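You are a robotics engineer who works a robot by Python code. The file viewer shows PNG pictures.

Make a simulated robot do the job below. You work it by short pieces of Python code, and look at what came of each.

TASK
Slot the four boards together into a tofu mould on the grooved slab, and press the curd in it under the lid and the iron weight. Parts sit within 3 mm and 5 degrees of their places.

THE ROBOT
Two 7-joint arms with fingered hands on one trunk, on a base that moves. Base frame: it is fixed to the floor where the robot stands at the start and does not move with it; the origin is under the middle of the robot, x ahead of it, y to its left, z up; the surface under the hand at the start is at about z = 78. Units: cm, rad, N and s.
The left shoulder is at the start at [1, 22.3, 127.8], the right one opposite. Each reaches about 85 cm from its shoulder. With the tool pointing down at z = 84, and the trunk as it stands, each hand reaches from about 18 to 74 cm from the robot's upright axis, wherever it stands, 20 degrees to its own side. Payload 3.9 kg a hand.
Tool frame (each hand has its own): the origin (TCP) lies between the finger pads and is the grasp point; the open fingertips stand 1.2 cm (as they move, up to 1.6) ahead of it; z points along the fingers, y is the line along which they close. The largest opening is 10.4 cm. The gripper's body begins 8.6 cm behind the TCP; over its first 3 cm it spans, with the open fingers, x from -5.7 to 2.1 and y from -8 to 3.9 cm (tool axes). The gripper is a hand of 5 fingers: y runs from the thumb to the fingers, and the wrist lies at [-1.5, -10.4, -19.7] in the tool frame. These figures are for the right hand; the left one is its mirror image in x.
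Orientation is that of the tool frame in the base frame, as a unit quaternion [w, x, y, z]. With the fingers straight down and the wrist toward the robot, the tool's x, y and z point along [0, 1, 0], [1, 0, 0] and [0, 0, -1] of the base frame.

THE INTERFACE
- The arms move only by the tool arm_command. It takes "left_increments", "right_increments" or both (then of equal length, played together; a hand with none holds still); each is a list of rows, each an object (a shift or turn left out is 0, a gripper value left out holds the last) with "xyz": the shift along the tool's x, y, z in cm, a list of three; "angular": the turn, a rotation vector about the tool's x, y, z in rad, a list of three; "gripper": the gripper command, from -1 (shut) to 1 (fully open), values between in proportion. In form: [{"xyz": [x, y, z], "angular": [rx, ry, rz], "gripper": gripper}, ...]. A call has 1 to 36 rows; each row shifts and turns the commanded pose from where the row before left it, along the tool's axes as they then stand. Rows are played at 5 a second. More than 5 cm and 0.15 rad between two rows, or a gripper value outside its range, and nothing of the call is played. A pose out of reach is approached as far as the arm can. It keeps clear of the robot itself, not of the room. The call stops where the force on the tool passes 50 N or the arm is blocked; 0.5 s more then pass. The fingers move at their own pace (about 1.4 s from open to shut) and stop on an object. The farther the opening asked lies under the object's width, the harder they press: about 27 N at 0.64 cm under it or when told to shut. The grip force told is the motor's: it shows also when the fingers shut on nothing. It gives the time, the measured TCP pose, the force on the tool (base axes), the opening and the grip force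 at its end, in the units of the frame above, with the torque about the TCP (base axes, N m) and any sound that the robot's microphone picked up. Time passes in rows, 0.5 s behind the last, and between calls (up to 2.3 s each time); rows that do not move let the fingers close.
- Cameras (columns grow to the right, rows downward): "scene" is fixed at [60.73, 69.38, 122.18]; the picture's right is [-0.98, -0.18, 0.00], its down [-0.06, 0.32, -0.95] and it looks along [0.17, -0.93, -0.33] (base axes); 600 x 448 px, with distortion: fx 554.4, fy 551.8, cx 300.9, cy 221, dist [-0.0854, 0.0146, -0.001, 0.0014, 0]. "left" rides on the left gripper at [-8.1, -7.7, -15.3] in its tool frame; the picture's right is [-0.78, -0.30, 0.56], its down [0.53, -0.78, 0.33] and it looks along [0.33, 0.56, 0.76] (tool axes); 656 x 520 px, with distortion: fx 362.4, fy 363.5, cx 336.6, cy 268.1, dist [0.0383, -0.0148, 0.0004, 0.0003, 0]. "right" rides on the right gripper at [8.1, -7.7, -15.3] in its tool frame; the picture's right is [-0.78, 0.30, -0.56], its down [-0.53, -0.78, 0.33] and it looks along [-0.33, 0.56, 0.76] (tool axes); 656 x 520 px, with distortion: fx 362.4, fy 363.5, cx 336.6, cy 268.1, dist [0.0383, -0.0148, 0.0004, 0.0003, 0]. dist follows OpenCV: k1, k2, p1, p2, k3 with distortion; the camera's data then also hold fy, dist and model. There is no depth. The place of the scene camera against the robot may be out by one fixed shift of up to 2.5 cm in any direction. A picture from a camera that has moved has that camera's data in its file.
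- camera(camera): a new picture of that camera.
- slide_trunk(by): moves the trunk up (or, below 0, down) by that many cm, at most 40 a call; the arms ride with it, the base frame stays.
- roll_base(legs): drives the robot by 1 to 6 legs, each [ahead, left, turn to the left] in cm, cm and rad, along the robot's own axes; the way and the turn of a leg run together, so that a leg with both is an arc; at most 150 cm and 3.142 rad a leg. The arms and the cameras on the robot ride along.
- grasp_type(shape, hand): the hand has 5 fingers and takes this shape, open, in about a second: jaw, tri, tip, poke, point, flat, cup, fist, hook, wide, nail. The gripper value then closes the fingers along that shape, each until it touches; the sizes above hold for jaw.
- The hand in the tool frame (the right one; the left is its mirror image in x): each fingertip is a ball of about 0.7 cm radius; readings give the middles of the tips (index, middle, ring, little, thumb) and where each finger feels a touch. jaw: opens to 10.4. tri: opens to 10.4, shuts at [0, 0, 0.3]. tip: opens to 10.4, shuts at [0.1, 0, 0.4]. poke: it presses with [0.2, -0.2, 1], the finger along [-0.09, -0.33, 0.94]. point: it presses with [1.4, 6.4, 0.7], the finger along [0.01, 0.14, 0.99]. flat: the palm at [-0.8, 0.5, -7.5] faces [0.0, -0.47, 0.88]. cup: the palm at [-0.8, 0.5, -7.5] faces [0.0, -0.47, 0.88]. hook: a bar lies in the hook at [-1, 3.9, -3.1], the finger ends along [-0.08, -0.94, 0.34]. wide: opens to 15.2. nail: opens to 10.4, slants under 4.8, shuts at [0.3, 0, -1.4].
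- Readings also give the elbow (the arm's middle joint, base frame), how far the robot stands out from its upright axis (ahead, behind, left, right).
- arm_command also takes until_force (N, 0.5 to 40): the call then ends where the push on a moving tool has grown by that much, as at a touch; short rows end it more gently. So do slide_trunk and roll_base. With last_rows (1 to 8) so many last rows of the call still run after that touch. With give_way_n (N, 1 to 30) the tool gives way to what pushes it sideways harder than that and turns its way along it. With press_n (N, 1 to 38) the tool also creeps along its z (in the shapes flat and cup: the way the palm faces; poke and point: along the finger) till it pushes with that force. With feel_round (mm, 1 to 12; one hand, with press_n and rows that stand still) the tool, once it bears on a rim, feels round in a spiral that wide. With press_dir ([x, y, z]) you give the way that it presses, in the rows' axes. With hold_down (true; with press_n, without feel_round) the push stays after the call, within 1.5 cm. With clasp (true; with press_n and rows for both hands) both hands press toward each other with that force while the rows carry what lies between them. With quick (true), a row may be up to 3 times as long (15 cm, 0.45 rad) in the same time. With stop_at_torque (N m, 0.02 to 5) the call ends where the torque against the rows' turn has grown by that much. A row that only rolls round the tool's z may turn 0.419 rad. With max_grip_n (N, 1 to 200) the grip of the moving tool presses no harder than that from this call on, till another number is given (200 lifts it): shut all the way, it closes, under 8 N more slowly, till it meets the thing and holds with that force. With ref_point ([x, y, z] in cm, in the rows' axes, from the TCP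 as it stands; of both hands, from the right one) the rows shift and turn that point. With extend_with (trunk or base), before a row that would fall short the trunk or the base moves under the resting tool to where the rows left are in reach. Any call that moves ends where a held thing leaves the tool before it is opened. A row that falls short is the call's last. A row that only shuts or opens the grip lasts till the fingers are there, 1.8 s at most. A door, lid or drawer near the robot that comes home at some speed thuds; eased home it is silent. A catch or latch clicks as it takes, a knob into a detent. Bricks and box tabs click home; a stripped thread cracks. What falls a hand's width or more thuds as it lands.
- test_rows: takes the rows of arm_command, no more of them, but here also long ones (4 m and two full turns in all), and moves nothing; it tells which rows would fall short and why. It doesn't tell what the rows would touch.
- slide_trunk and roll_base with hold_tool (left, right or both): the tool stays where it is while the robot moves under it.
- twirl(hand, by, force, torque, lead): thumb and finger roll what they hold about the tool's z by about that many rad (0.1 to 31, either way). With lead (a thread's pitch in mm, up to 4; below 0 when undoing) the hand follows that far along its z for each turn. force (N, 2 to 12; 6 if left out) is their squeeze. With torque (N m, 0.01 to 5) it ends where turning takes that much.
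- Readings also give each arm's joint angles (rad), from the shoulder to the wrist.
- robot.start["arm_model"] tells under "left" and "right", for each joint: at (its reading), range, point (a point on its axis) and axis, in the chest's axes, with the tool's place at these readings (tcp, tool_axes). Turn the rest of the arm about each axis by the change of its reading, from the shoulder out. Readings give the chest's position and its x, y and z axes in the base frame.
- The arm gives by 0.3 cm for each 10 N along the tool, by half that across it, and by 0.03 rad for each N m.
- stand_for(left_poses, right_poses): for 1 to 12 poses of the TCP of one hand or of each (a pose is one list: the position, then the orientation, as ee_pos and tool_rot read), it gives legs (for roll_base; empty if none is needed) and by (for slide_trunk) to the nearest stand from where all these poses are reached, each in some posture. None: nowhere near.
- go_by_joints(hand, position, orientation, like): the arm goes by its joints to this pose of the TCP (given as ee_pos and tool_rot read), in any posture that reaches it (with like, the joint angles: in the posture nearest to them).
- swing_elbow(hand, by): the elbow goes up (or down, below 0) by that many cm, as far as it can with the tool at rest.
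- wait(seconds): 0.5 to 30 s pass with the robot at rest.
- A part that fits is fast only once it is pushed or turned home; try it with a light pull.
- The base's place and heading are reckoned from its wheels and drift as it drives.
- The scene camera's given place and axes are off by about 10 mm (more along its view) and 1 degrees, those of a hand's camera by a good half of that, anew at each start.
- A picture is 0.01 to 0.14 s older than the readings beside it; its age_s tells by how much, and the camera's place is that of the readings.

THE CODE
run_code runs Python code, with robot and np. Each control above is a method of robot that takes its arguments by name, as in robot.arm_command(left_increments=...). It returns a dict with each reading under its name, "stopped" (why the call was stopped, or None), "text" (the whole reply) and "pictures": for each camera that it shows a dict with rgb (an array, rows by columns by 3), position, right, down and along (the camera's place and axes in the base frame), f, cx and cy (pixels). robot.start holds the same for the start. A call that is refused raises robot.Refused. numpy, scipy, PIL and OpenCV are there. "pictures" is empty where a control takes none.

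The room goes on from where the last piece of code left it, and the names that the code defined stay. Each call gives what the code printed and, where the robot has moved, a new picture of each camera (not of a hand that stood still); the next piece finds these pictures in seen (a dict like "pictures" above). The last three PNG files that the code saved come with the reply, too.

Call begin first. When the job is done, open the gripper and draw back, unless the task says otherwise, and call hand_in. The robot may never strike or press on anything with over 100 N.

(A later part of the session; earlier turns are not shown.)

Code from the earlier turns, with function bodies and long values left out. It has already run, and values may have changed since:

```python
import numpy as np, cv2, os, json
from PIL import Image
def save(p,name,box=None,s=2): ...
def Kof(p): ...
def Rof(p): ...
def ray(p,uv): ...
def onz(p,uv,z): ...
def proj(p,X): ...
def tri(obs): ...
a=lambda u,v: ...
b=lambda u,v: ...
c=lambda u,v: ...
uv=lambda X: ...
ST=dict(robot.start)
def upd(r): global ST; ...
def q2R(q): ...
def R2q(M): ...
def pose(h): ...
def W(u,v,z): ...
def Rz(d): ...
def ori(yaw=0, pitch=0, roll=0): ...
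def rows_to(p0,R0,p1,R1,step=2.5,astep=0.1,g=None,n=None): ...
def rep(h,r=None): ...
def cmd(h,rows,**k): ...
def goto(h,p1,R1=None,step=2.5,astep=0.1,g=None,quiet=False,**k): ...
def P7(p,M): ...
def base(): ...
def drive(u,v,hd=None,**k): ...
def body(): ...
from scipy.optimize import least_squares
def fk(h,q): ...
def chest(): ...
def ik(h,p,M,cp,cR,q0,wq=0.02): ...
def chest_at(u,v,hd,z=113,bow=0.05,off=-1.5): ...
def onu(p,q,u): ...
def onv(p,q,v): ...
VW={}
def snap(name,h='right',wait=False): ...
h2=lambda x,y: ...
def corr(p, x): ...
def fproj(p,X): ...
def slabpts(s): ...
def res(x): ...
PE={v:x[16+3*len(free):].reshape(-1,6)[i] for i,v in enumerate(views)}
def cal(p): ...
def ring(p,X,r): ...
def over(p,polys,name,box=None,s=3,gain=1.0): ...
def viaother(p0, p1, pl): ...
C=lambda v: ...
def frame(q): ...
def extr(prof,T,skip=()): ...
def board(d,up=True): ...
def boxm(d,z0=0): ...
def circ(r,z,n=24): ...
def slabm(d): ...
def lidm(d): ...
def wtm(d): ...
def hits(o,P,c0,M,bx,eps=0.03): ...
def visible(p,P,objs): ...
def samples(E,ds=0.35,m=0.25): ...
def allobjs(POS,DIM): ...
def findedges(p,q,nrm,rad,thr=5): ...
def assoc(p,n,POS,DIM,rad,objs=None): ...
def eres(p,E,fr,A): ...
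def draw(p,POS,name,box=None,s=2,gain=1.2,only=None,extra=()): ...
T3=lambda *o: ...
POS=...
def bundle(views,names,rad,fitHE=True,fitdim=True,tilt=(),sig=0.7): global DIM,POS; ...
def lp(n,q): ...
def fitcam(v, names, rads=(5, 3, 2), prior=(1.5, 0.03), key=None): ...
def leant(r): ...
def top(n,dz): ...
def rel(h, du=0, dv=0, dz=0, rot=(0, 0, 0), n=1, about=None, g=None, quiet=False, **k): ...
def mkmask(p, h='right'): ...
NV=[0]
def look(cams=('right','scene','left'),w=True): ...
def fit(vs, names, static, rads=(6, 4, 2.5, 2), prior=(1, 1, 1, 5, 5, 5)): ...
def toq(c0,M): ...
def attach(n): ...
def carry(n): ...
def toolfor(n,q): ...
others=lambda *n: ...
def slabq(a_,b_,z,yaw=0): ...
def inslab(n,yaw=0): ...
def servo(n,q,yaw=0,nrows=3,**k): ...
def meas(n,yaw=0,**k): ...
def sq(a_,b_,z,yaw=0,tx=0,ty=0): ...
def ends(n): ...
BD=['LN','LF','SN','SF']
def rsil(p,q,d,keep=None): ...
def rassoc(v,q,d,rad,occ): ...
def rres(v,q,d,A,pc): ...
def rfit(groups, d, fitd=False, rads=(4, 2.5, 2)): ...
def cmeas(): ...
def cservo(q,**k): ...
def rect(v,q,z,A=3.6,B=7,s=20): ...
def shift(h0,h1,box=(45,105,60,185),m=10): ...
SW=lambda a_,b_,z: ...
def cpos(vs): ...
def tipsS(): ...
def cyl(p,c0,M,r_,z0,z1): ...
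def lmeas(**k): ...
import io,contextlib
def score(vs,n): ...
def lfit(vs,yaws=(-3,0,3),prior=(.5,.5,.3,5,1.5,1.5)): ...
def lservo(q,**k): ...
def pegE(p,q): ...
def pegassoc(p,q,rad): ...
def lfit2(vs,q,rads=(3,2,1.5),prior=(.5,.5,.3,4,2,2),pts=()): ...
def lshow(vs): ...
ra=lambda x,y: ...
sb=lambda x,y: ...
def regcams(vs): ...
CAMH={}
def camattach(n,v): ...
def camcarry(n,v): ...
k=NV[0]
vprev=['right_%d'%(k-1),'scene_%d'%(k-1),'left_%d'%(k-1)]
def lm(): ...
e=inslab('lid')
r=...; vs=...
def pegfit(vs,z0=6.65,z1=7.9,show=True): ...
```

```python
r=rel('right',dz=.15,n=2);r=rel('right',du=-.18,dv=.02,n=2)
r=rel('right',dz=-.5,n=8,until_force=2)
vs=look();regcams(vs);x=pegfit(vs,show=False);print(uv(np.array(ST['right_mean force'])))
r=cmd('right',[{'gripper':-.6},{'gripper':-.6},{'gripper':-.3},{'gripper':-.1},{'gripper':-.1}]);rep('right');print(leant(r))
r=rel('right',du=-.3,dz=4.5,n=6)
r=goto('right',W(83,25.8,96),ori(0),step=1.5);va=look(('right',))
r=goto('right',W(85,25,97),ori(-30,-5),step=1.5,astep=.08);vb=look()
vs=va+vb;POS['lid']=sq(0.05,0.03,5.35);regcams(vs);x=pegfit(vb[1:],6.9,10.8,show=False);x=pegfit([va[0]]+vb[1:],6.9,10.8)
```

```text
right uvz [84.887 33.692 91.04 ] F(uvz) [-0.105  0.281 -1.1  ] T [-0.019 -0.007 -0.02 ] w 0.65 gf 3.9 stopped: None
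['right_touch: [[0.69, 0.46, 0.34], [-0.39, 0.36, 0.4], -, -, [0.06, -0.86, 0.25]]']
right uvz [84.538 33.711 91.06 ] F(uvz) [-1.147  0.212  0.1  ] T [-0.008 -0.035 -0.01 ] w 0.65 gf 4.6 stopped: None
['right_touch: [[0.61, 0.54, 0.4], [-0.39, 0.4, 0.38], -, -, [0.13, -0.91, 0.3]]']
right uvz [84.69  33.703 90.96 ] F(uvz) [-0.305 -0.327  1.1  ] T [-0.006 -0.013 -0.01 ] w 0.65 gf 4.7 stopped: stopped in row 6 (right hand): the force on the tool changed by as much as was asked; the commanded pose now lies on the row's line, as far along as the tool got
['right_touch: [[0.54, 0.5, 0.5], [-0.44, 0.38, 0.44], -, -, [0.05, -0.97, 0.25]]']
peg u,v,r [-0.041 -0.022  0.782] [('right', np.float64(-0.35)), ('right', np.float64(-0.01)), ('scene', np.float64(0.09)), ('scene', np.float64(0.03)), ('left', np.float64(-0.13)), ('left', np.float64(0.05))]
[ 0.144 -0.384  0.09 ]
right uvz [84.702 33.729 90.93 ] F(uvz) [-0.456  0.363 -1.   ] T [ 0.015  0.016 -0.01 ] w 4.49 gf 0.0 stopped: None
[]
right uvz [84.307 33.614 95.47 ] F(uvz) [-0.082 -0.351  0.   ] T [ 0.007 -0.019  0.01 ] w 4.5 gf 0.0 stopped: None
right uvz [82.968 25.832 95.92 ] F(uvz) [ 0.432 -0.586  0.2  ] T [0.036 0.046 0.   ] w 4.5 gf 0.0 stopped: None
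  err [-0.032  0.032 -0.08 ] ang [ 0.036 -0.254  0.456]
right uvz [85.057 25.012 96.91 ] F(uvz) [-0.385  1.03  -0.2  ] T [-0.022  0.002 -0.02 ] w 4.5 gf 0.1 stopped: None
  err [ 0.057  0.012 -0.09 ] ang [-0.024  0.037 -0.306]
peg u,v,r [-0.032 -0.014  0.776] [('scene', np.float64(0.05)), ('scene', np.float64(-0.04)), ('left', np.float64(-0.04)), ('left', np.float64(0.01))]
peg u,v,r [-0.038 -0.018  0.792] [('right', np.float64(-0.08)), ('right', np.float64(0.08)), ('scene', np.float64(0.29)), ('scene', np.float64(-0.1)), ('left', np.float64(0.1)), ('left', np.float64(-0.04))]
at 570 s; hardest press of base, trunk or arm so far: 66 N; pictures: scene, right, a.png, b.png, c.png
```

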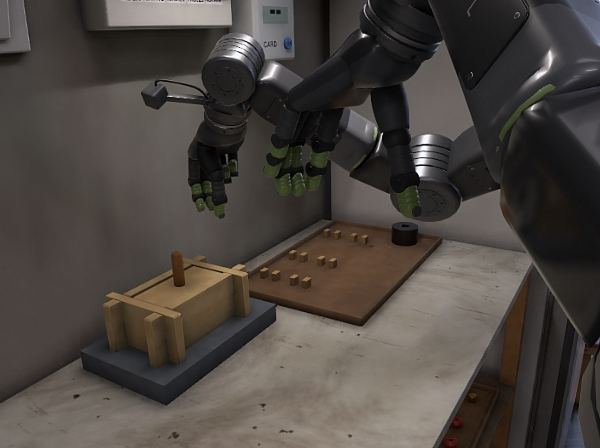

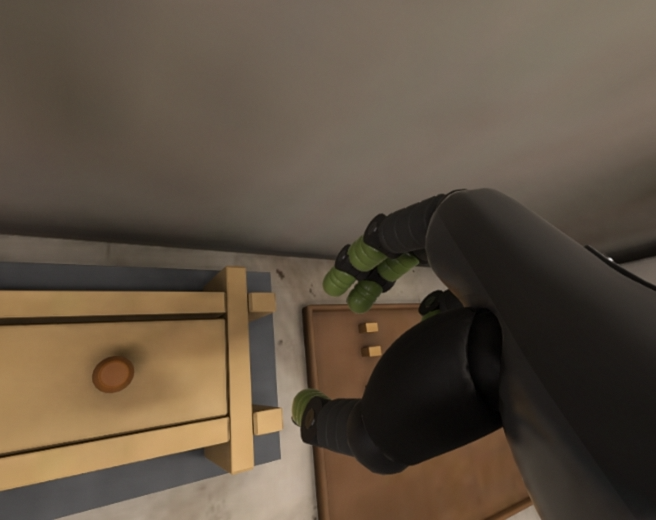

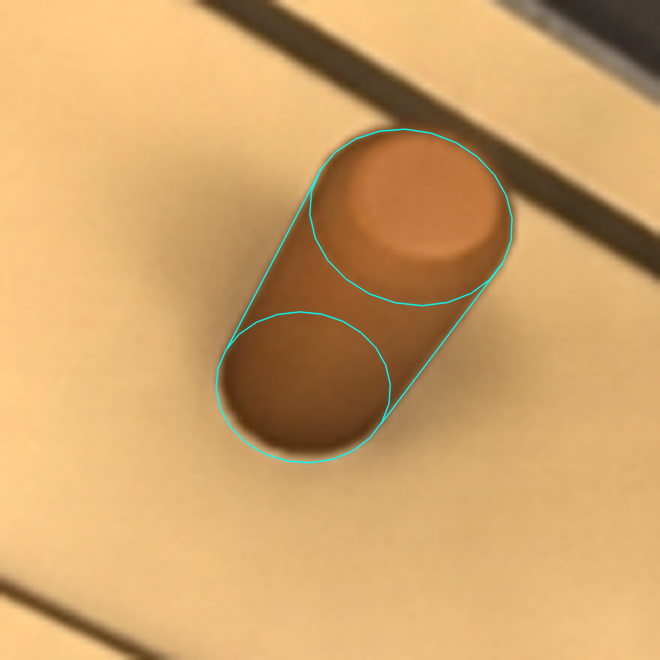

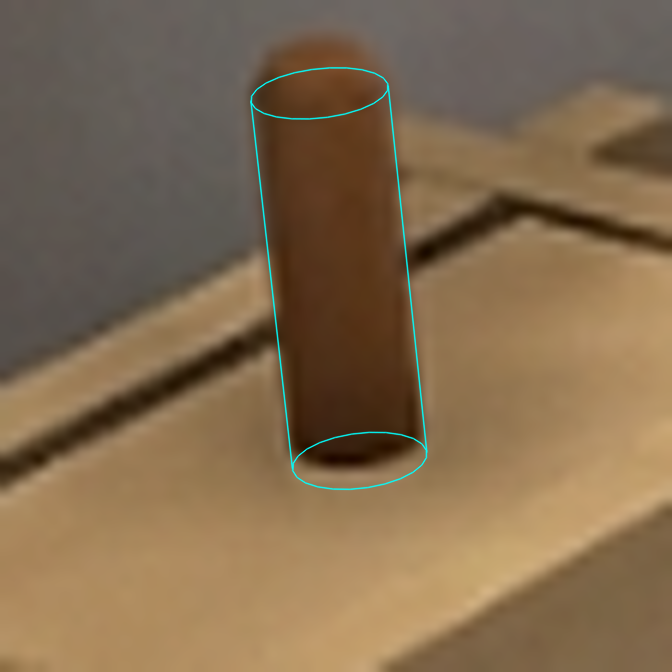

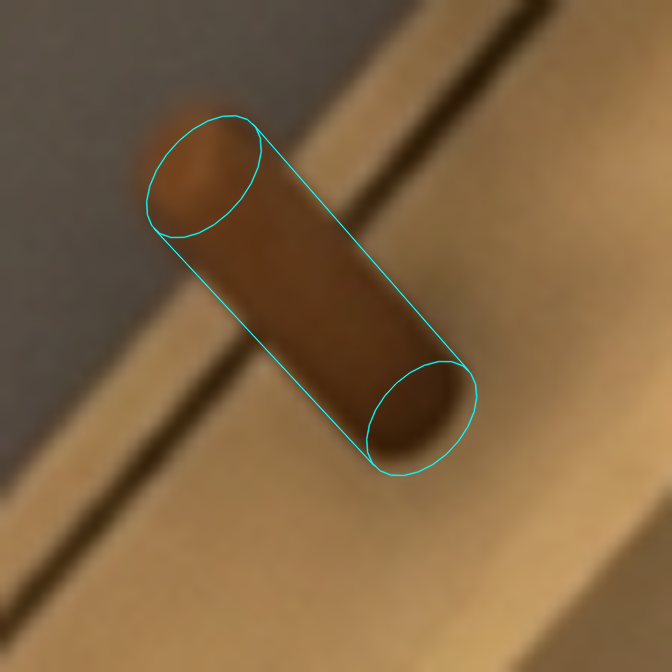

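```python
import inspect
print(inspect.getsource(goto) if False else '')
vs=look(['right','scene','left'])
print(vs)
print(pose('right'))
print(POS['wt'], POS['slab'])
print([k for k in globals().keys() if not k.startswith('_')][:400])
```

```text
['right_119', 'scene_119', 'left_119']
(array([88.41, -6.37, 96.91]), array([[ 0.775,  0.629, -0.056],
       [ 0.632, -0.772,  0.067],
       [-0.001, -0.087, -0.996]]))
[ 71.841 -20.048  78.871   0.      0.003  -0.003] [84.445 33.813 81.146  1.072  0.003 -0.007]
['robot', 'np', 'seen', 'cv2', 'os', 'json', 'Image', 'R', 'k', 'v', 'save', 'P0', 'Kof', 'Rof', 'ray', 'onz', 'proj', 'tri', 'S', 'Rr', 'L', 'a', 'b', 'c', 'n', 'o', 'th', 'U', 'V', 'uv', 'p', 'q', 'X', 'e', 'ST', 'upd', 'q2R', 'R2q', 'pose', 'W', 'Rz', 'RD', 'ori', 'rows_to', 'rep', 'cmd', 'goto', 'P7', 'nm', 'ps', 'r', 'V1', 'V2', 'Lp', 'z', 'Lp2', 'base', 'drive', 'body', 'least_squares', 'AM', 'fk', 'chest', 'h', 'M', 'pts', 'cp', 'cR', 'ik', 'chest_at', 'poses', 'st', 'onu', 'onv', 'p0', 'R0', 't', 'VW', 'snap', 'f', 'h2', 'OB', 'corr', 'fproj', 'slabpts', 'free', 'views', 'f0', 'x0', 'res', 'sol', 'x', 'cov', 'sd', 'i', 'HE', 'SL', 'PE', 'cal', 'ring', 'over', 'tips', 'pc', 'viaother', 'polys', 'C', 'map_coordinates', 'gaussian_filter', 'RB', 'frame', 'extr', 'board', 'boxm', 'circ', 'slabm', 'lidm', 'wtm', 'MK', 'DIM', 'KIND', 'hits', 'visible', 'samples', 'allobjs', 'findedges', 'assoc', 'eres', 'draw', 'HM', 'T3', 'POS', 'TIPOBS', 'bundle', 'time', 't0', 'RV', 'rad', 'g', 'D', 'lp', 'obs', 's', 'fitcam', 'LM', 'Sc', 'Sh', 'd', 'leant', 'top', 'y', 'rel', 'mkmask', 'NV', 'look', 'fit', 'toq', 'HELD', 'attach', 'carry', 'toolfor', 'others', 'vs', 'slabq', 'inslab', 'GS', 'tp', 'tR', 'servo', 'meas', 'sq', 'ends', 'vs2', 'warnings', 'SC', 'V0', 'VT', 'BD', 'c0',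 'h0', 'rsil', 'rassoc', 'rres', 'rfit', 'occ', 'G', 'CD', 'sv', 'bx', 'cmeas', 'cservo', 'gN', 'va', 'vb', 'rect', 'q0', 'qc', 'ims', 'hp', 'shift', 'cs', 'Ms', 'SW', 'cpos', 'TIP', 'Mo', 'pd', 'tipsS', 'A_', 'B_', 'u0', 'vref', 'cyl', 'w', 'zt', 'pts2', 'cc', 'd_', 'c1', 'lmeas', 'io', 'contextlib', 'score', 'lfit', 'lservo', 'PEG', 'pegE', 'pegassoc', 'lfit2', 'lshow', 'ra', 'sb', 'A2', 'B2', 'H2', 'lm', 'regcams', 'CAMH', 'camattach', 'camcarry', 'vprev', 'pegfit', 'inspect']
at 571 s; hardest press of base, trunk or arm so far: 66 N; pictures: scene
```

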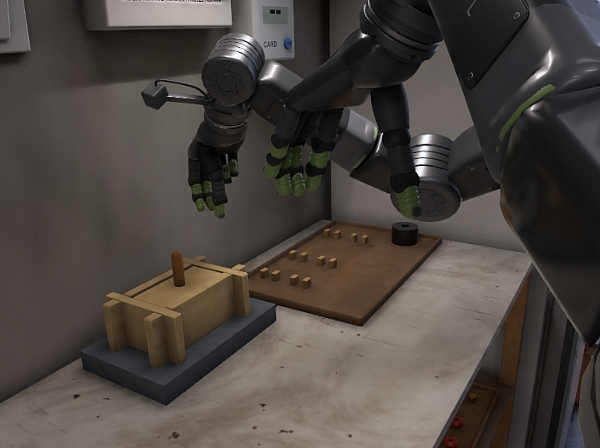

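```python
print(ST.keys())
print(body())
Image.fromarray(VW['right_119']['rgb']).save('a.png')
Image.fromarray(VW['left_119']['rgb']).save('b.png')
```

```text
dict_keys(['stopped', 'text', 'time', 'left_ee_pos', 'left_tool_rot', 'left_force', 'left_ft_torque', 'left_grip_width', 'left_grip_force', 'left_shape', 'left_fingertips', 'left_joint angles', 'left_elbow', 'right_ee_pos', 'right_tool_rot', 'right_force', 'right_ft_torque', 'right_grip_width', 'right_grip_force', 'right_shape', 'right_fingertips', 'right_joint angles', 'right_elbow', 'trunk travel left (down, up)', 'robot x, y, heading', 'stands out', 'chest position', 'chest axes', 'pictures', 'arm_model', "left joints allow a turn about the tool's z of", "right joints allow a turn about the tool's z of", 'the right forearm leant on something, up to 33 N', 'stops so far', 'stopped in row 5 (right hand)', 'the right forearm leant on something, up to 78 N', 'hardest press of base, trunk or arm so far', 'stopped in row 7 (right hand)', 'the right forearm leant on something, up to 14 N', 'left_mean force', 'right_mean force', 'taken', 'right_touch', 'stopped in row 4 (right hand)', 'stopped in row 8 (right hand)', 'stopped in row 10 (right hand)', 'stopped in row 14 (right hand)', 'stopped in row 3 (right hand)', 'stopped in row 13 (right hand)', 'stopped in row 6 (right hand)'])
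elbows L [ 26.213  68.38  111.95 ] R [ 55.615  12.925 102.26 ] chest [  9.872  31.79  117.52 ] [ 0.941  0.335 -0.04 ] trunk [-29.0, 10.2] out [55.2, 37.3, 28.0, 60.8]
None
at 571 s; hardest press of base, trunk or arm so far: 66 N; pictures: a.png, b.png
```

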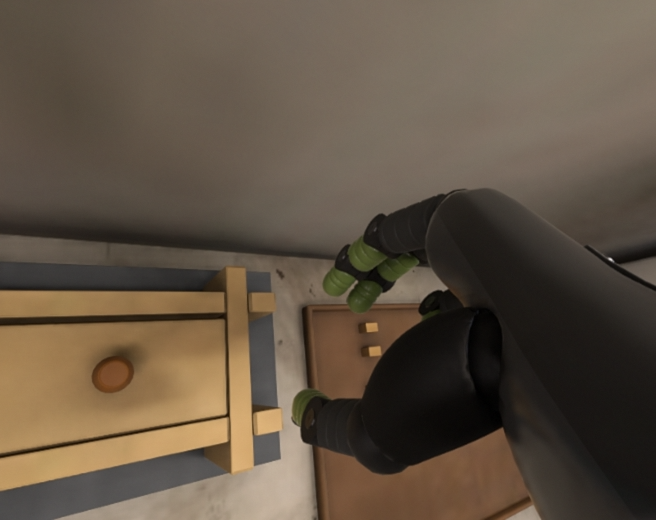

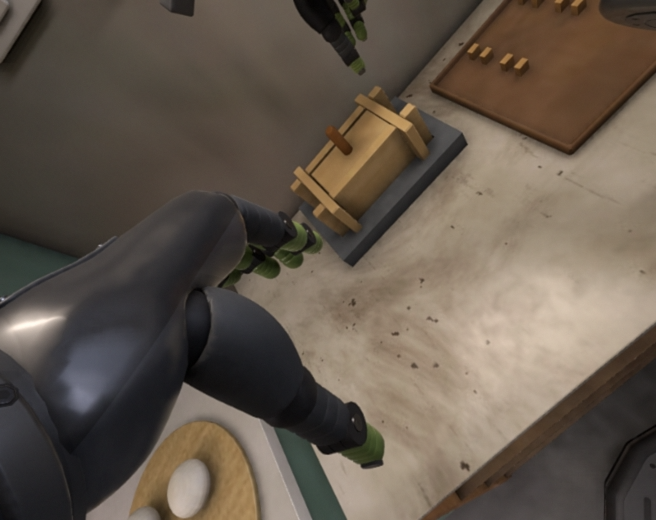

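```python
print(np.round(ori(0,0,10),3)); print(uv(ori(0,0,10)[:,2]), uv(ori(0,10,0)[:,2]))
print(ST['right_fingertips'])
r=goto('right',W(76,20,96),ori(-15,0,0),step=2.5,until_force=10)
print(leant(r))
r=goto('right',W(71,2,94),ori(-15,0,0),step=2.5,until_force=10,g=0.55)
print(leant(r)); body()
print(ST['right_fingertips'])
vs=look(['right','scene'])
draw(C(vs[0]),POS,'a.png',None,1.5,only=['wt'])
```

```text
[[ 0.345  0.937  0.061]
 [ 0.922 -0.35   0.163]
 [ 0.174  0.    -0.985]]
[-0.     0.174 -0.985] [ 0.174  0.    -0.985]
[[0.85, 3.04, 0.37], [-0.96, 3.03, 0.35], [-2.45, -0.66, -5.53], [-3.63, -0.87, -6.22], [-0.02, -3.15, 0.3]]
right uvz [76.053 19.969 96.1  ] F(uvz) [ 0.258  0.737 -0.2  ] T [-0.006 -0.013  0.05 ] w 4.5 gf 0.1 stopped: None
  err [ 0.053 -0.031  0.1  ] ang [0.256 0.003 0.014]
[]
right uvz [71.107  2.073 93.89 ] F(uvz) [-0.924  0.188 -0.2  ] T [0.041 0.005 0.02 ] w 8.12 gf 0.1 stopped: None
  err [ 0.107  0.073 -0.11 ] ang [-0.102 -0.052  0.116]
[]
elbows L [ 26.213  68.38  111.95 ] R [38.06  -4.368 95.21 ] chest [  9.832  31.583 117.61 ] [ 0.941  0.335 -0.039] trunk [-29.0, 10.2] out [45.9, 37.4, 28.0, 69.5]
[[0.84, 4.68, 0.4], [-0.9, 4.71, 0.43], [-2.45, -0.66, -5.53], [-3.63, -0.87, -6.22], [0.06, -4.8, 0.32]]
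at 584 s; hardest press of base, trunk or arm so far: 66 N; pictures: scene, right, a.png
```

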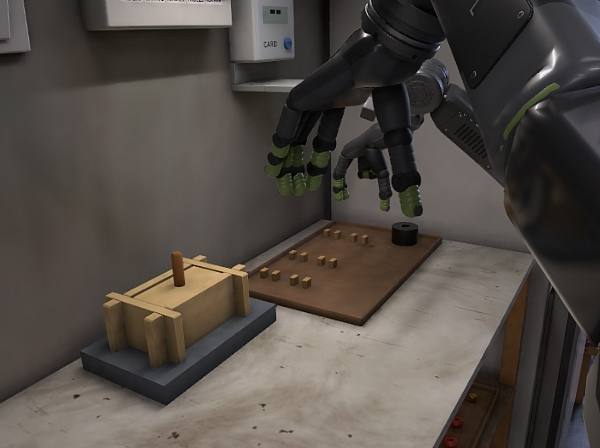

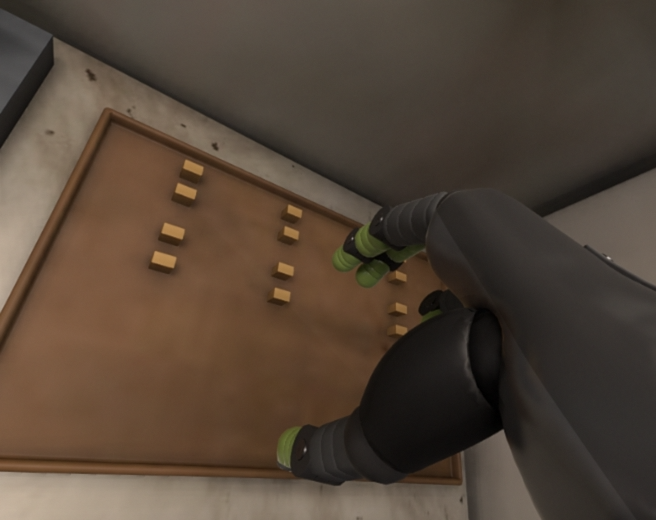

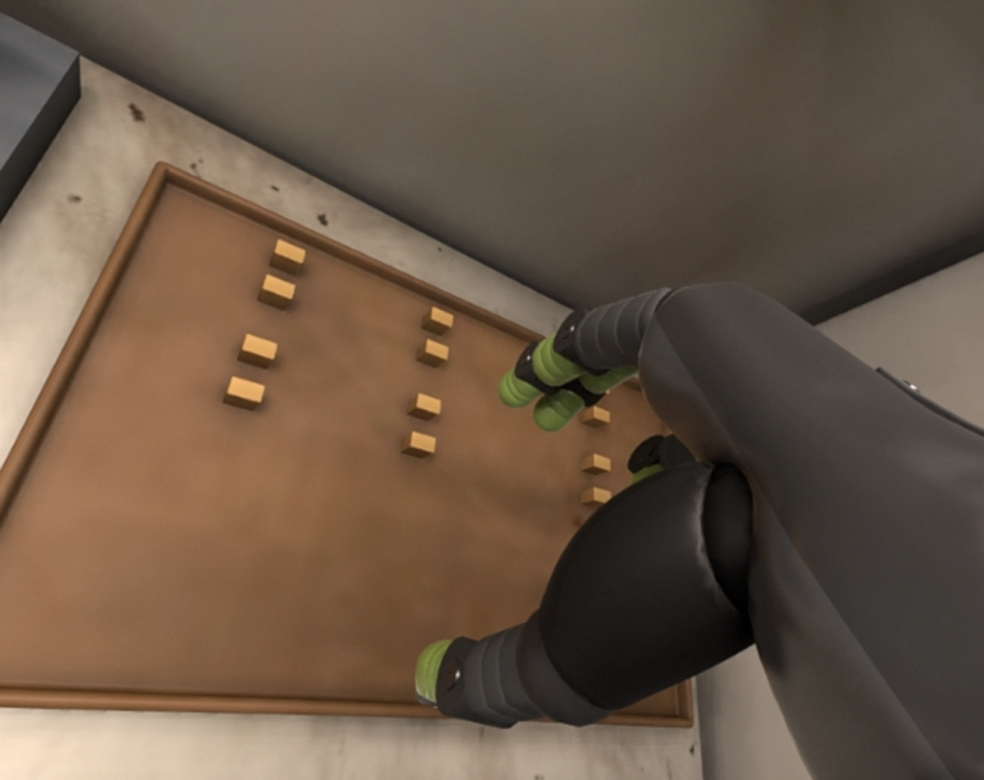

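```python
p=C(vs[0])
for px in [(463,490),(465,515),(460,480)]:
    print(px, uv(onz(p,px,78.3)))
r=goto('right',W(71,-7,91),ori(-15,0,-10),step=1.5,until_force=8)
print(leant(r)); body()
r=goto('right',W(71.3,-13,88),ori(-15,0,-10),step=1.5,until_force=8)
print(leant(r)); body()
vs=look(['right','scene'])
draw(C(vs[0]),POS,'a.png',None,1.5,only=['wt'])
```

```text
(463, 490) [ 64.483 -26.13   78.3  ]
(465, 515) [ 62.279 -26.193  78.3  ]
(460, 480) [ 65.379 -25.747  78.3  ]
right uvz [70.867 -6.995 91.   ] F(uvz) [ 1.288  0.268 -0.6  ] T [0.009 0.004 0.   ] w 8.12 gf 0.0 stopped: None
  err [-0.133  0.005  0.   ] ang [-0.072 -0.092  0.235]
[]
elbows L [ 26.213  68.38  111.95 ] R [35.008 -6.    95.97 ] chest [  9.824  31.548 117.61 ] [ 0.941  0.335 -0.038] trunk [-29.0, 10.2] out [45.8, 37.4, 28.0, 75.9]
right uvz [ 71.372 -13.084  88.09 ] F(uvz) [-0.152 -0.164  0.7  ] T [-0.008 -0.035  0.04 ] w 8.12 gf 0.0 stopped: None
  err [ 0.072 -0.084  0.09 ] ang [ 0.36  -0.02  -0.307]
[]
elbows L [ 25.585  68.402 112.06 ] R [33.818 -6.242 95.81 ] chest [  9.831  31.529 117.61 ] [ 0.941  0.335 -0.038] trunk [-29.0, 10.2] out [45.8, 37.4, 28.0, 80.8]
at 592 s; hardest press of base, trunk or arm so far: 66 N; pictures: scene, right, a.png
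```

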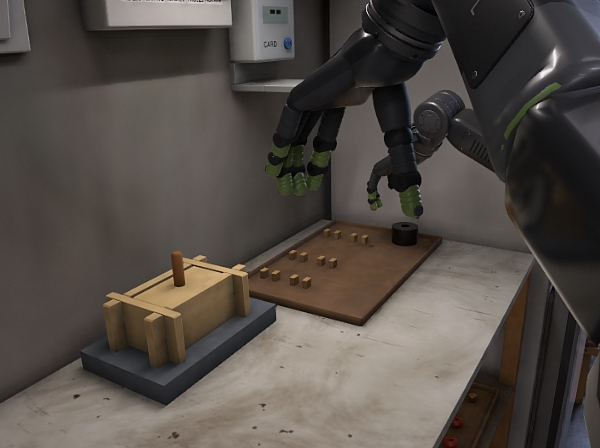

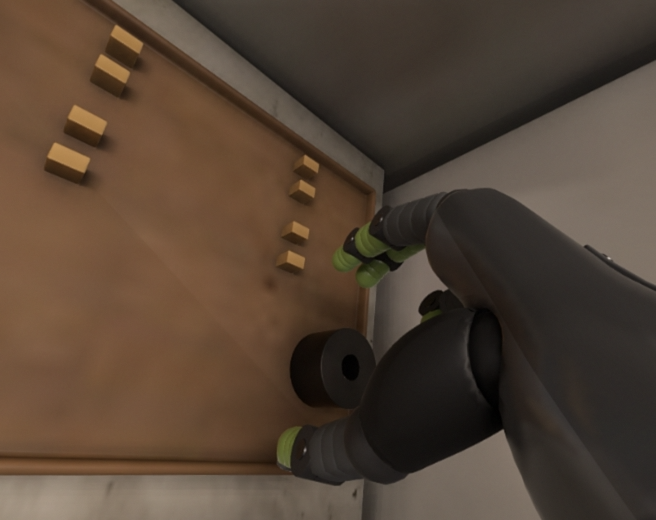

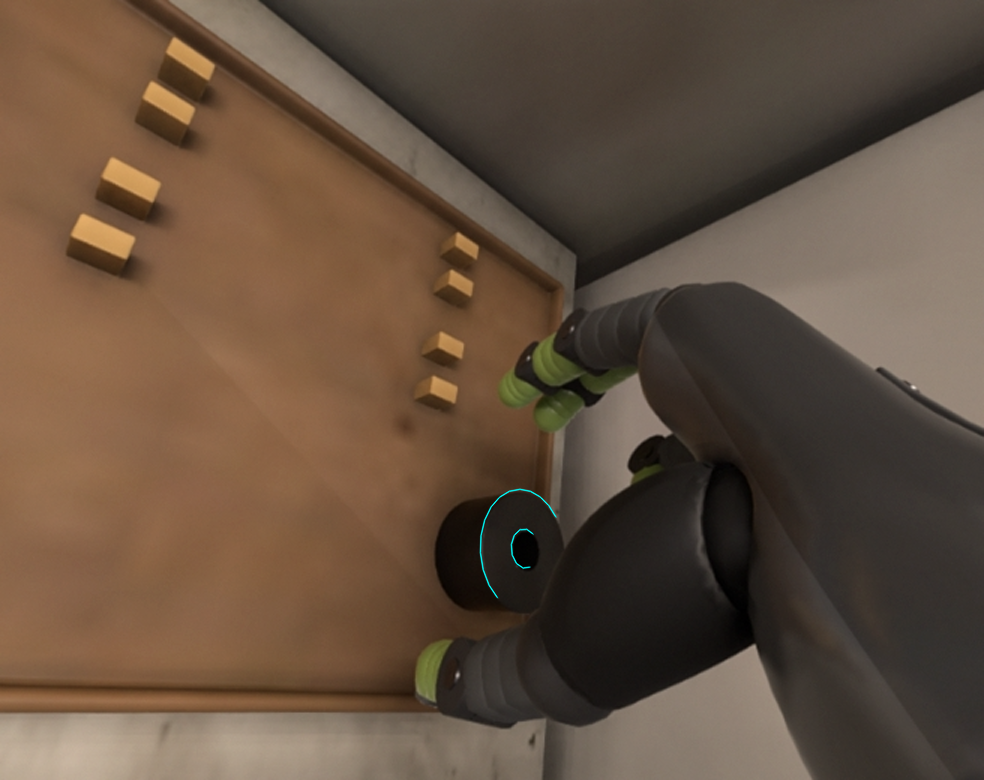

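```python
vA=vs
r=goto('right',W(71.8,-17.5,86),ori(-15,0,-10),step=1.0,until_force=6)
print(leant(r)); body()
vs=look(['right','scene'])
p=C(vs[0])
px=fproj(p,W(71.84,-20.05,81)); print(px)
c0_,M_=frame(POS['wt'])
print(c0_,M_)
bx=(int(px[0]-110),int(px[1]-100),int(px[0]+110),int(px[1]+100)) if np.ndim(px)==1 else None
print(bx)
draw(p,POS,'a.png',bx,4,gain=2.2,only=['wt'])
```

```text
right uvz [ 71.674 -17.604  86.11 ] F(uvz) [0.  0.  0.8] T [-0.019 -0.007  0.02 ] w 8.12 gf 0.1 stopped: None
  err [-0.126 -0.104  0.11 ] ang [0.076 0.369 0.194]
[]
elbows L [ 25.585  68.402 112.06 ] R [34.089 -6.568 96.35 ] chest [  9.756  31.758 117.58 ] [ 0.941  0.335 -0.038] trunk [-29.0, 10.2] out [45.8, 37.4, 27.9, 84.5]
[[307.531 355.342]]
[ 60.271 -43.937  78.871] [[ 0.937  0.35  -0.   ]
 [-0.35   0.937 -0.   ]
 [ 0.     0.     1.   ]]
None
at 595 s; hardest press of base, trunk or arm so far: 66 N; pictures: scene, right
```

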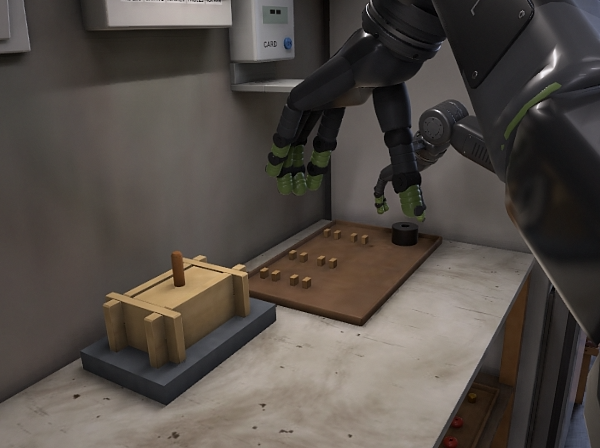

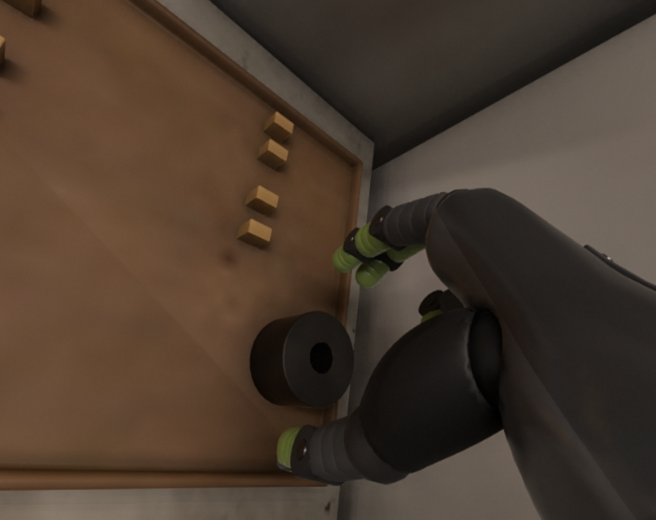

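```python
vB=vs
print(POS['wt'])
try:
    out=fit([vA[0],vB[0]],['wt'],[],rads=(4,3,2,2),prior=(1,1,.3,.01,.01,.01))
    print(out)
except Exception as e:
    import traceback; traceback.print_exc()
print(POS['wt'])
draw(C(vB[0]),POS,'a.png',(220,280,400,440),5,gain=2.5,only=['wt'])
save(C(vB[0]),'b.png',(220,280,400,440),5)
```

```text
[ 71.841 -20.048  78.871   0.      0.003  -0.003]
wt [ 71.705 -20.078  78.906   0.      0.003  -0.003] sd [0.119 0.117 0.13  0.01  0.01  0.01 ] {'right': (32, 0.16)}
None
[ 71.705 -20.078  78.906   0.      0.003  -0.003]
at 595 s; hardest press of base, trunk or arm so far: 66 N; pictures: a.png, b.png
```

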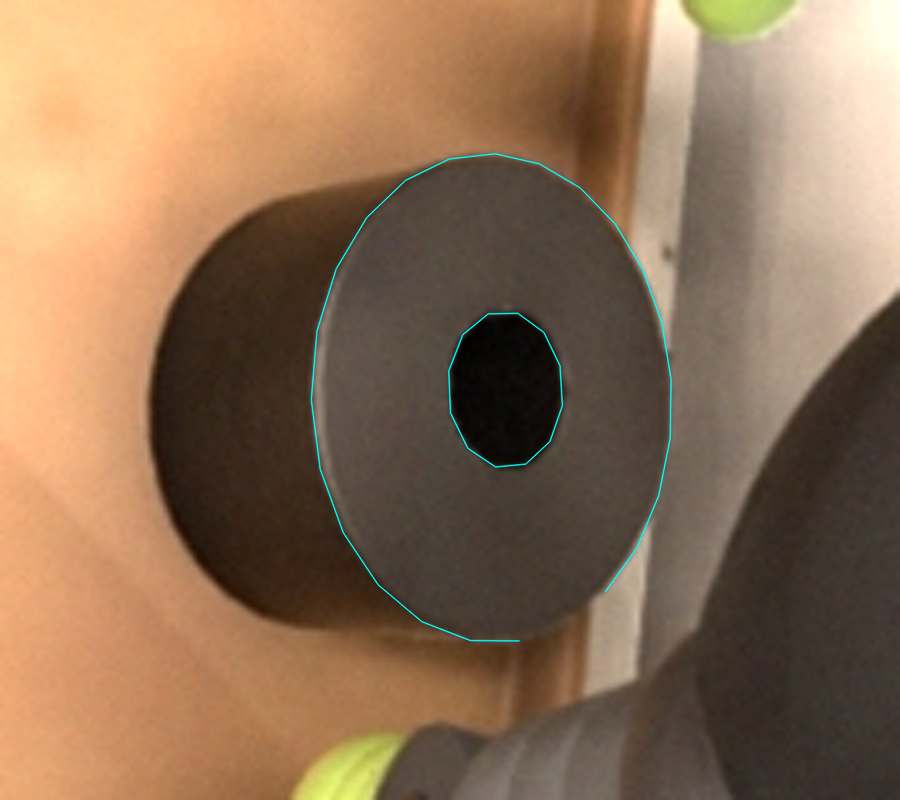

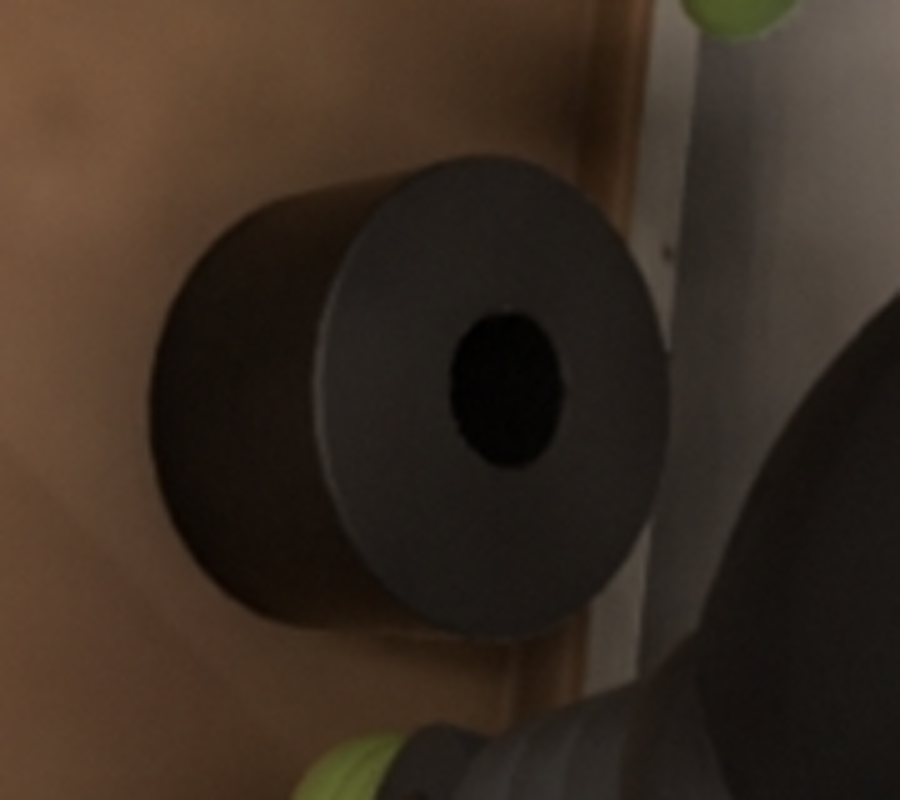

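```python
p=C(vB[0])
for px in [(200,470),(200,480),(200,488),(300,480)]:
    print(px, uv(onz(p,px,79.3)))
RW=ori(-15,0,-10)
gp=W(POS['wt'][0],POS['wt'][1],80.9)-RW@np.array([0,-0.12,0.35])
print(uv(gp))
r=goto('right',gp+np.array([0,0,3.6]),RW,step=0.7,until_force=4)
print(leant(r)); body()
r=goto('right',gp,RW,step=0.6,until_force=4)
print(leant(r)); body(); print(r.get('right_touch'))
vs=look(['right','scene'])
vC=vs
fit([vs[0]],['wt'],[],rads=(4,3,2,2),prior=(1,1,.05,.01,.01,.01))
c0_,M_=frame(POS['wt']); tp,tR=pose('right')
print('wt axis in tool', tR.T@(c0_+M_@np.array([0,0,2.0])-tp))
print(ST['right_fingertips'])
draw(C(vs[0]),POS,'a.png',(220,220,440,480),4,gain=2.0,only=['wt'])
```

```text
(200, 470) [ 65.28  -15.766  79.3  ]
(200, 480) [ 64.848 -15.9    79.3  ]
(200, 488) [ 64.507 -16.006  79.3  ]
(300, 480) [ 64.997 -22.293  79.3  ]
[ 71.836 -20.05   81.245]
right uvz [ 71.857 -19.949  84.71 ] F(uvz) [-1.323 -0.174 -0.2  ] T [-0.009 -0.004  0.   ] w 8.12 gf 0.0 stopped: None
  err [ 0.02   0.102 -0.135] ang [-0.003 -0.336 -0.368]
[]
elbows L [ 25.585  68.402 112.06 ] R [34.29  -6.621 96.66 ] chest [  9.76   31.748 117.58 ] [ 0.941  0.335 -0.038] trunk [-29.0, 10.2] out [45.8, 37.4, 27.9, 86.5]
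right uvz [ 71.879 -20.036  81.19 ] F(uvz) [-0.152 -0.164  0.3  ] T [ 0.007 -0.019  0.02 ] w 8.12 gf 0.2 stopped: None
  err [ 0.042  0.014 -0.055] ang [ 0.073 -0.146  0.129]
[]
elbows L [ 25.585  68.402 112.06 ] R [33.857 -5.918 95.71 ] chest [  9.756  31.758 117.57 ] [ 0.941  0.335 -0.038] trunk [-29.0, 10.2] out [45.8, 37.4, 27.9, 86.5]
None
wt [ 71.786 -20.102  78.911   0.      0.003  -0.003] sd [0.144 0.14  0.048 0.01  0.01  0.01 ] {'right': (22, 0.28)}
wt axis in tool [-0.035 -0.051  0.289]
[[0.84, 4.68, 0.4], [-0.9, 4.71, 0.43], [-2.45, -0.66, -5.53], [-3.63, -0.87, -6.22], [0.06, -4.8, 0.32]]
at 599 s; hardest press of base, trunk or arm so far: 66 N; pictures: scene, right, a.png
```

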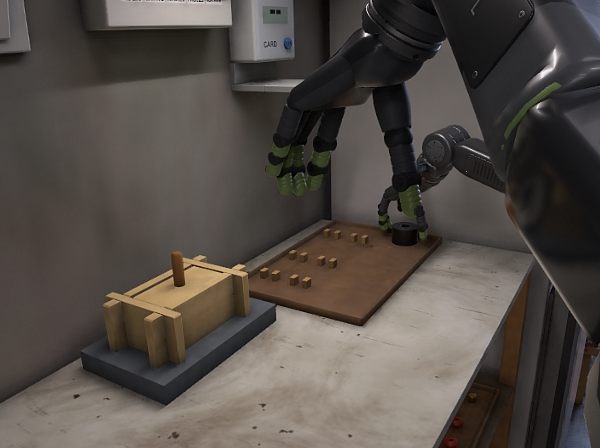

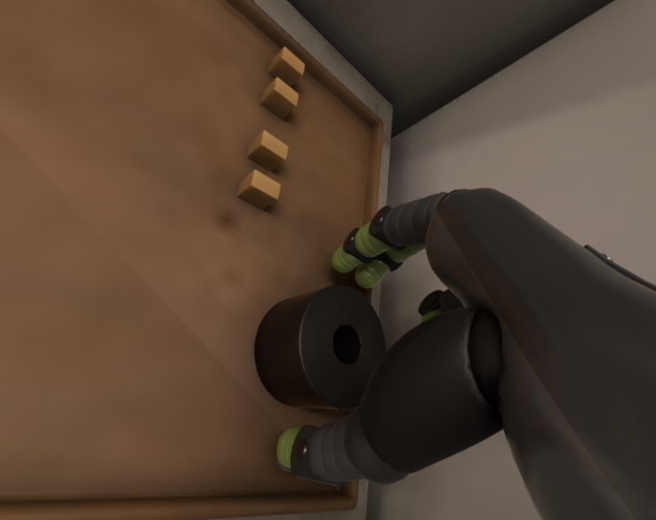

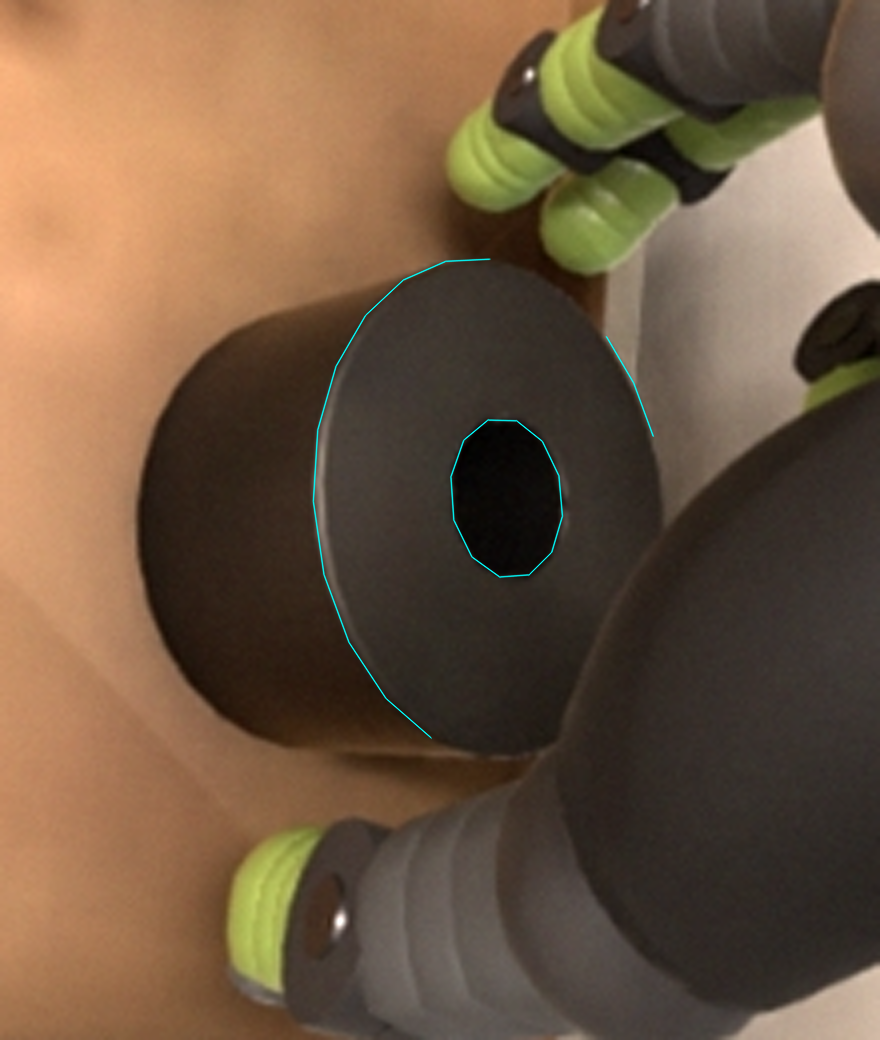

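```python
r=cmd('right',[{'gripper':0.25},{'gripper':0.25},{'gripper':0.15},{'gripper':0.15}],max_grip_n=22)
print(ST['right_fingertips'], r.get('right_touch'))
r=cmd('right',[{'gripper':-1}]*4,max_grip_n=22)
print(ST['right_fingertips'], r.get('right_touch'))
print(r['text'][:1500])
vs=look(['right','scene'])
fit([vs[0]],['wt'],[],rads=(4,3,2,2),prior=(1,1,.05,.01,.01,.01))
draw(C(vs[0]),POS,'a.png',(220,220,440,480),4,gain=2.0,only=['wt'])
```

```text
[[0.94, 3.75, 0.43], [-0.9, 3.66, 0.42], [-2.45, -0.66, -5.53], [-3.63, -0.87, -6.22], [0.02, -3.79, 0.17]] None
[[0.98, 2.78, 0.4], [-0.95, 2.8, 0.38], [-2.4, -0.69, -6.09], [-3.6, -0.75, -6.75], [-0.05, -3.38, 0.27]] [[0.83, 2.42, 0.46], [-0.68, 2.34, 0.4], None, None, [0.1, -3.02, 0.34]]
time: 602.8
left_ee_pos: [63.91, 22.62, 108.16]
left_tool_rot: [-0.002, 0.889, 0.458, -0.001]
left_force: [0.3, -0.4, -0.1]
left_mean force: [0.16, 0.03, -0.13]
left_ft_torque: [0.0, -0.03, 0.02]
left_grip_width: 10.37
left_grip_force: 0.0
left_shape: jaw
left_fingertips: [[-0.56, 5.83, 0.27], [1.1, 5.94, 0.47], [2.8, 6.0, 0.04], [4.33, 5.65, -1.92], [0.05, -5.88, 0.17]]
left_joint angles: [1.412, -0.101, -1.035, 1.676, 1.002, -1.616, 0.592]
left_elbow: [47.92, 55.11, 112.06]
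right_ee_pos: [60.27, -43.96, 81.17]
right_tool_rot: [0.04, 0.885, 0.457, -0.075]
right_force: [0.8, -0.9, 0.3]
right_mean force: [0.14, -0.41, 0.08]
right_ft_torque: [-0.02, 0.01, 0.0]
right_grip_width: 4.24
right_grip_force: 21.9
right_shape: tri
right_fingertips: [[0.98, 2.78, 0.4], [-0.95, 2.8, 0.38], [-2.4, -0.69, -6.09], [-3.6, -0.75, -6.75], [-0.05, -3.38, 0.27]]
right_touch: [[0.83, 2.42, 0.46], [-0.68, 2.34, 0.4], -, -, [0.1, -3.02, 0.34]]
right_joint angles: [-0.415, 0.693, 1.169, 1.407, 0.562, -1.155, -0.061]
right_elbow: [29.64, -17.4, 95.71]
right joints allow a turn about the tool's z of: [2.269, -1.222]
trunk travel left (down, up): [-29.0, 10.2]
robot x, y, heading: [21.87, 27.36, 0.346]
stands out: [45.8, 37.4, 27.9, 85.8]
chest position: [20.26, 26.31, 117.57]
chest axes: [[0.9415, 0.335, -0.0381], [-0.3351, 0.9422, 0.0033], [0.037, 0.0097, 0.9993]]
hardest press of base, trunk or arm so far: 66 N
stops so far: 2
wt [ 71.772 -20.099  78.916   0.      0.003  -0.003] sd [0.145 0.142 0.048 0.01  0.01  0.01 ] {'right': (19, 0.2)}
at 603 s; hardest press of base, trunk or arm so far: 66 N; pictures: scene, right, a.png
```

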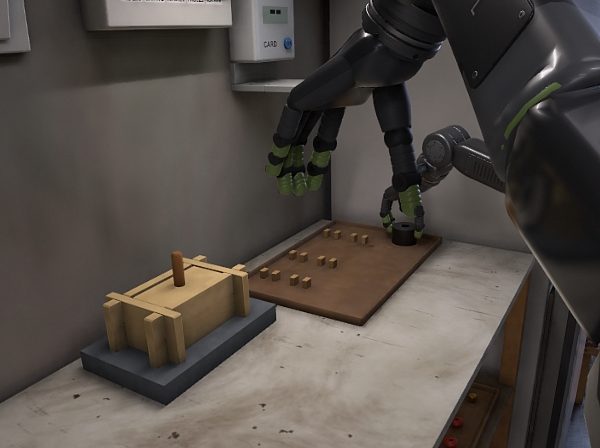

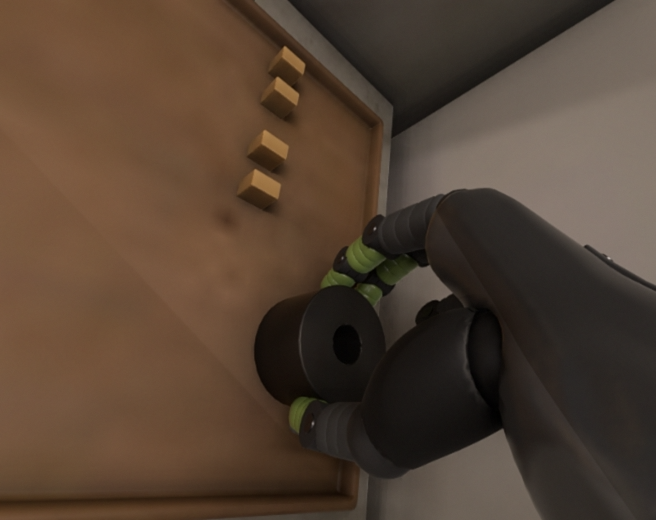

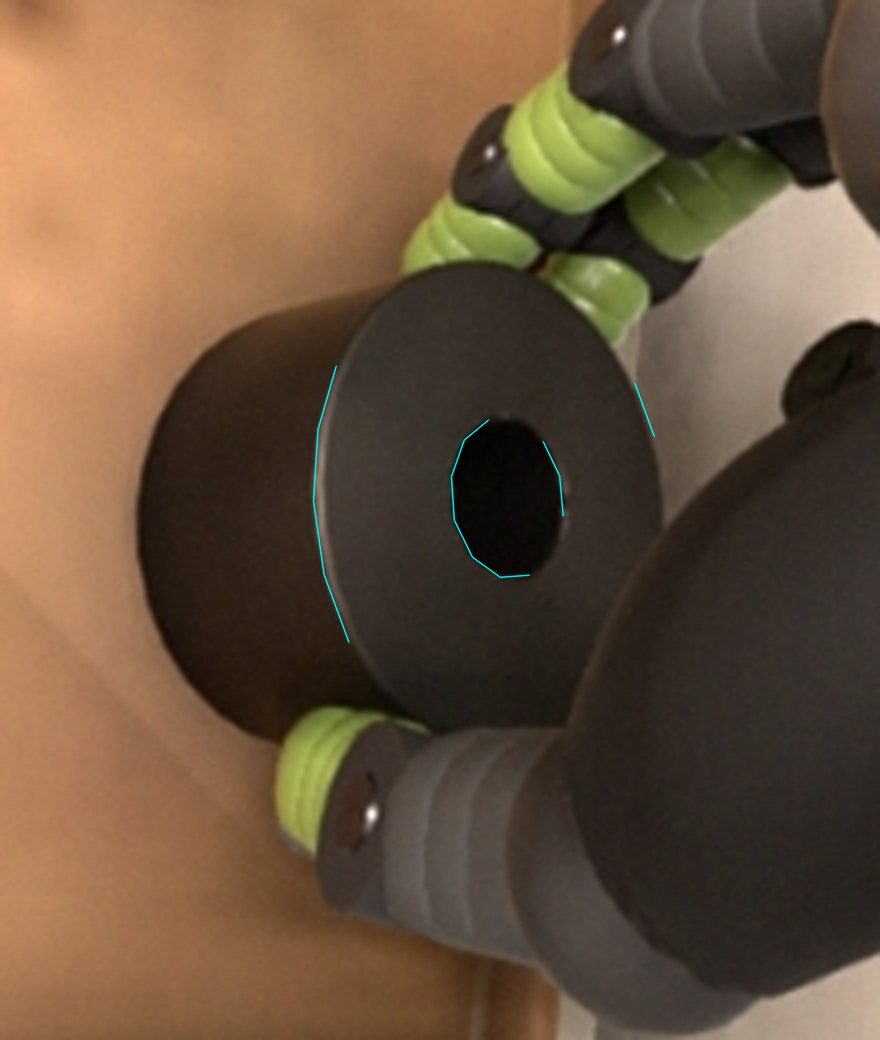

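```python
vD=vs
attach('wt'); camattach('wt',vD[0])
r=rel('right',0,0,1.5,n=5)
r=upd(robot.wait(seconds=1.0)); print(ST['right_mean force'], ST['right_force'], ST['right_ft_torque'], ST['right_grip_width'], ST['right_grip_force'], ST.get('right_touch'))
vs=look(['right','scene'])
camcarry('wt',vs[0]); print(POS['wt'])
a0=VW[vD[0]]['rgb']; a1=VW[vs[0]]['rgb']
im=np.hstack([np.clip(a[260:440,230:410].astype(float)*2.2,0,255).astype(np.uint8) for a in (a0,a1)])
Image.fromarray(cv2.resize(im,None,fx=4,fy=4,interpolation=cv2.INTER_CUBIC)).save('b.png')
draw(C(vs[0]),POS,'a.png',(220,220,440,480),4,gain=2.0,only=['wt'])
```

```text
in tool [ 0.32  -0.074  2.232] [ 9.715 -1.139 14.74 ]
right uvz [ 71.895 -20.137  82.65 ] F(uvz) [ 0.34   0.234 -7.1  ] T [-0.021 -0.029  0.04 ] w 4.2 gf 21.6 stopped: None
['right_touch: [[0.82, 2.44, 0.4], [-0.79, 2.27, 0.45], -, -, [0.09, -3.02, 0.2]]']
[0.0, -0.1, -5.85] [-0.5, 0.0, -4.7] [-0.01, 0.01, 0.0] 4.22 22.0 [[0.83, 2.37, 0.41], [-0.72, 2.41, 0.47], None, None, [0.11, -2.99, 0.34]]
[ 71.654 -20.028  80.487  -0.045  -0.162   0.609]
at 606 s; hardest press of base, trunk or arm so far: 66 N; pictures: scene, right, b.png, a.png
```

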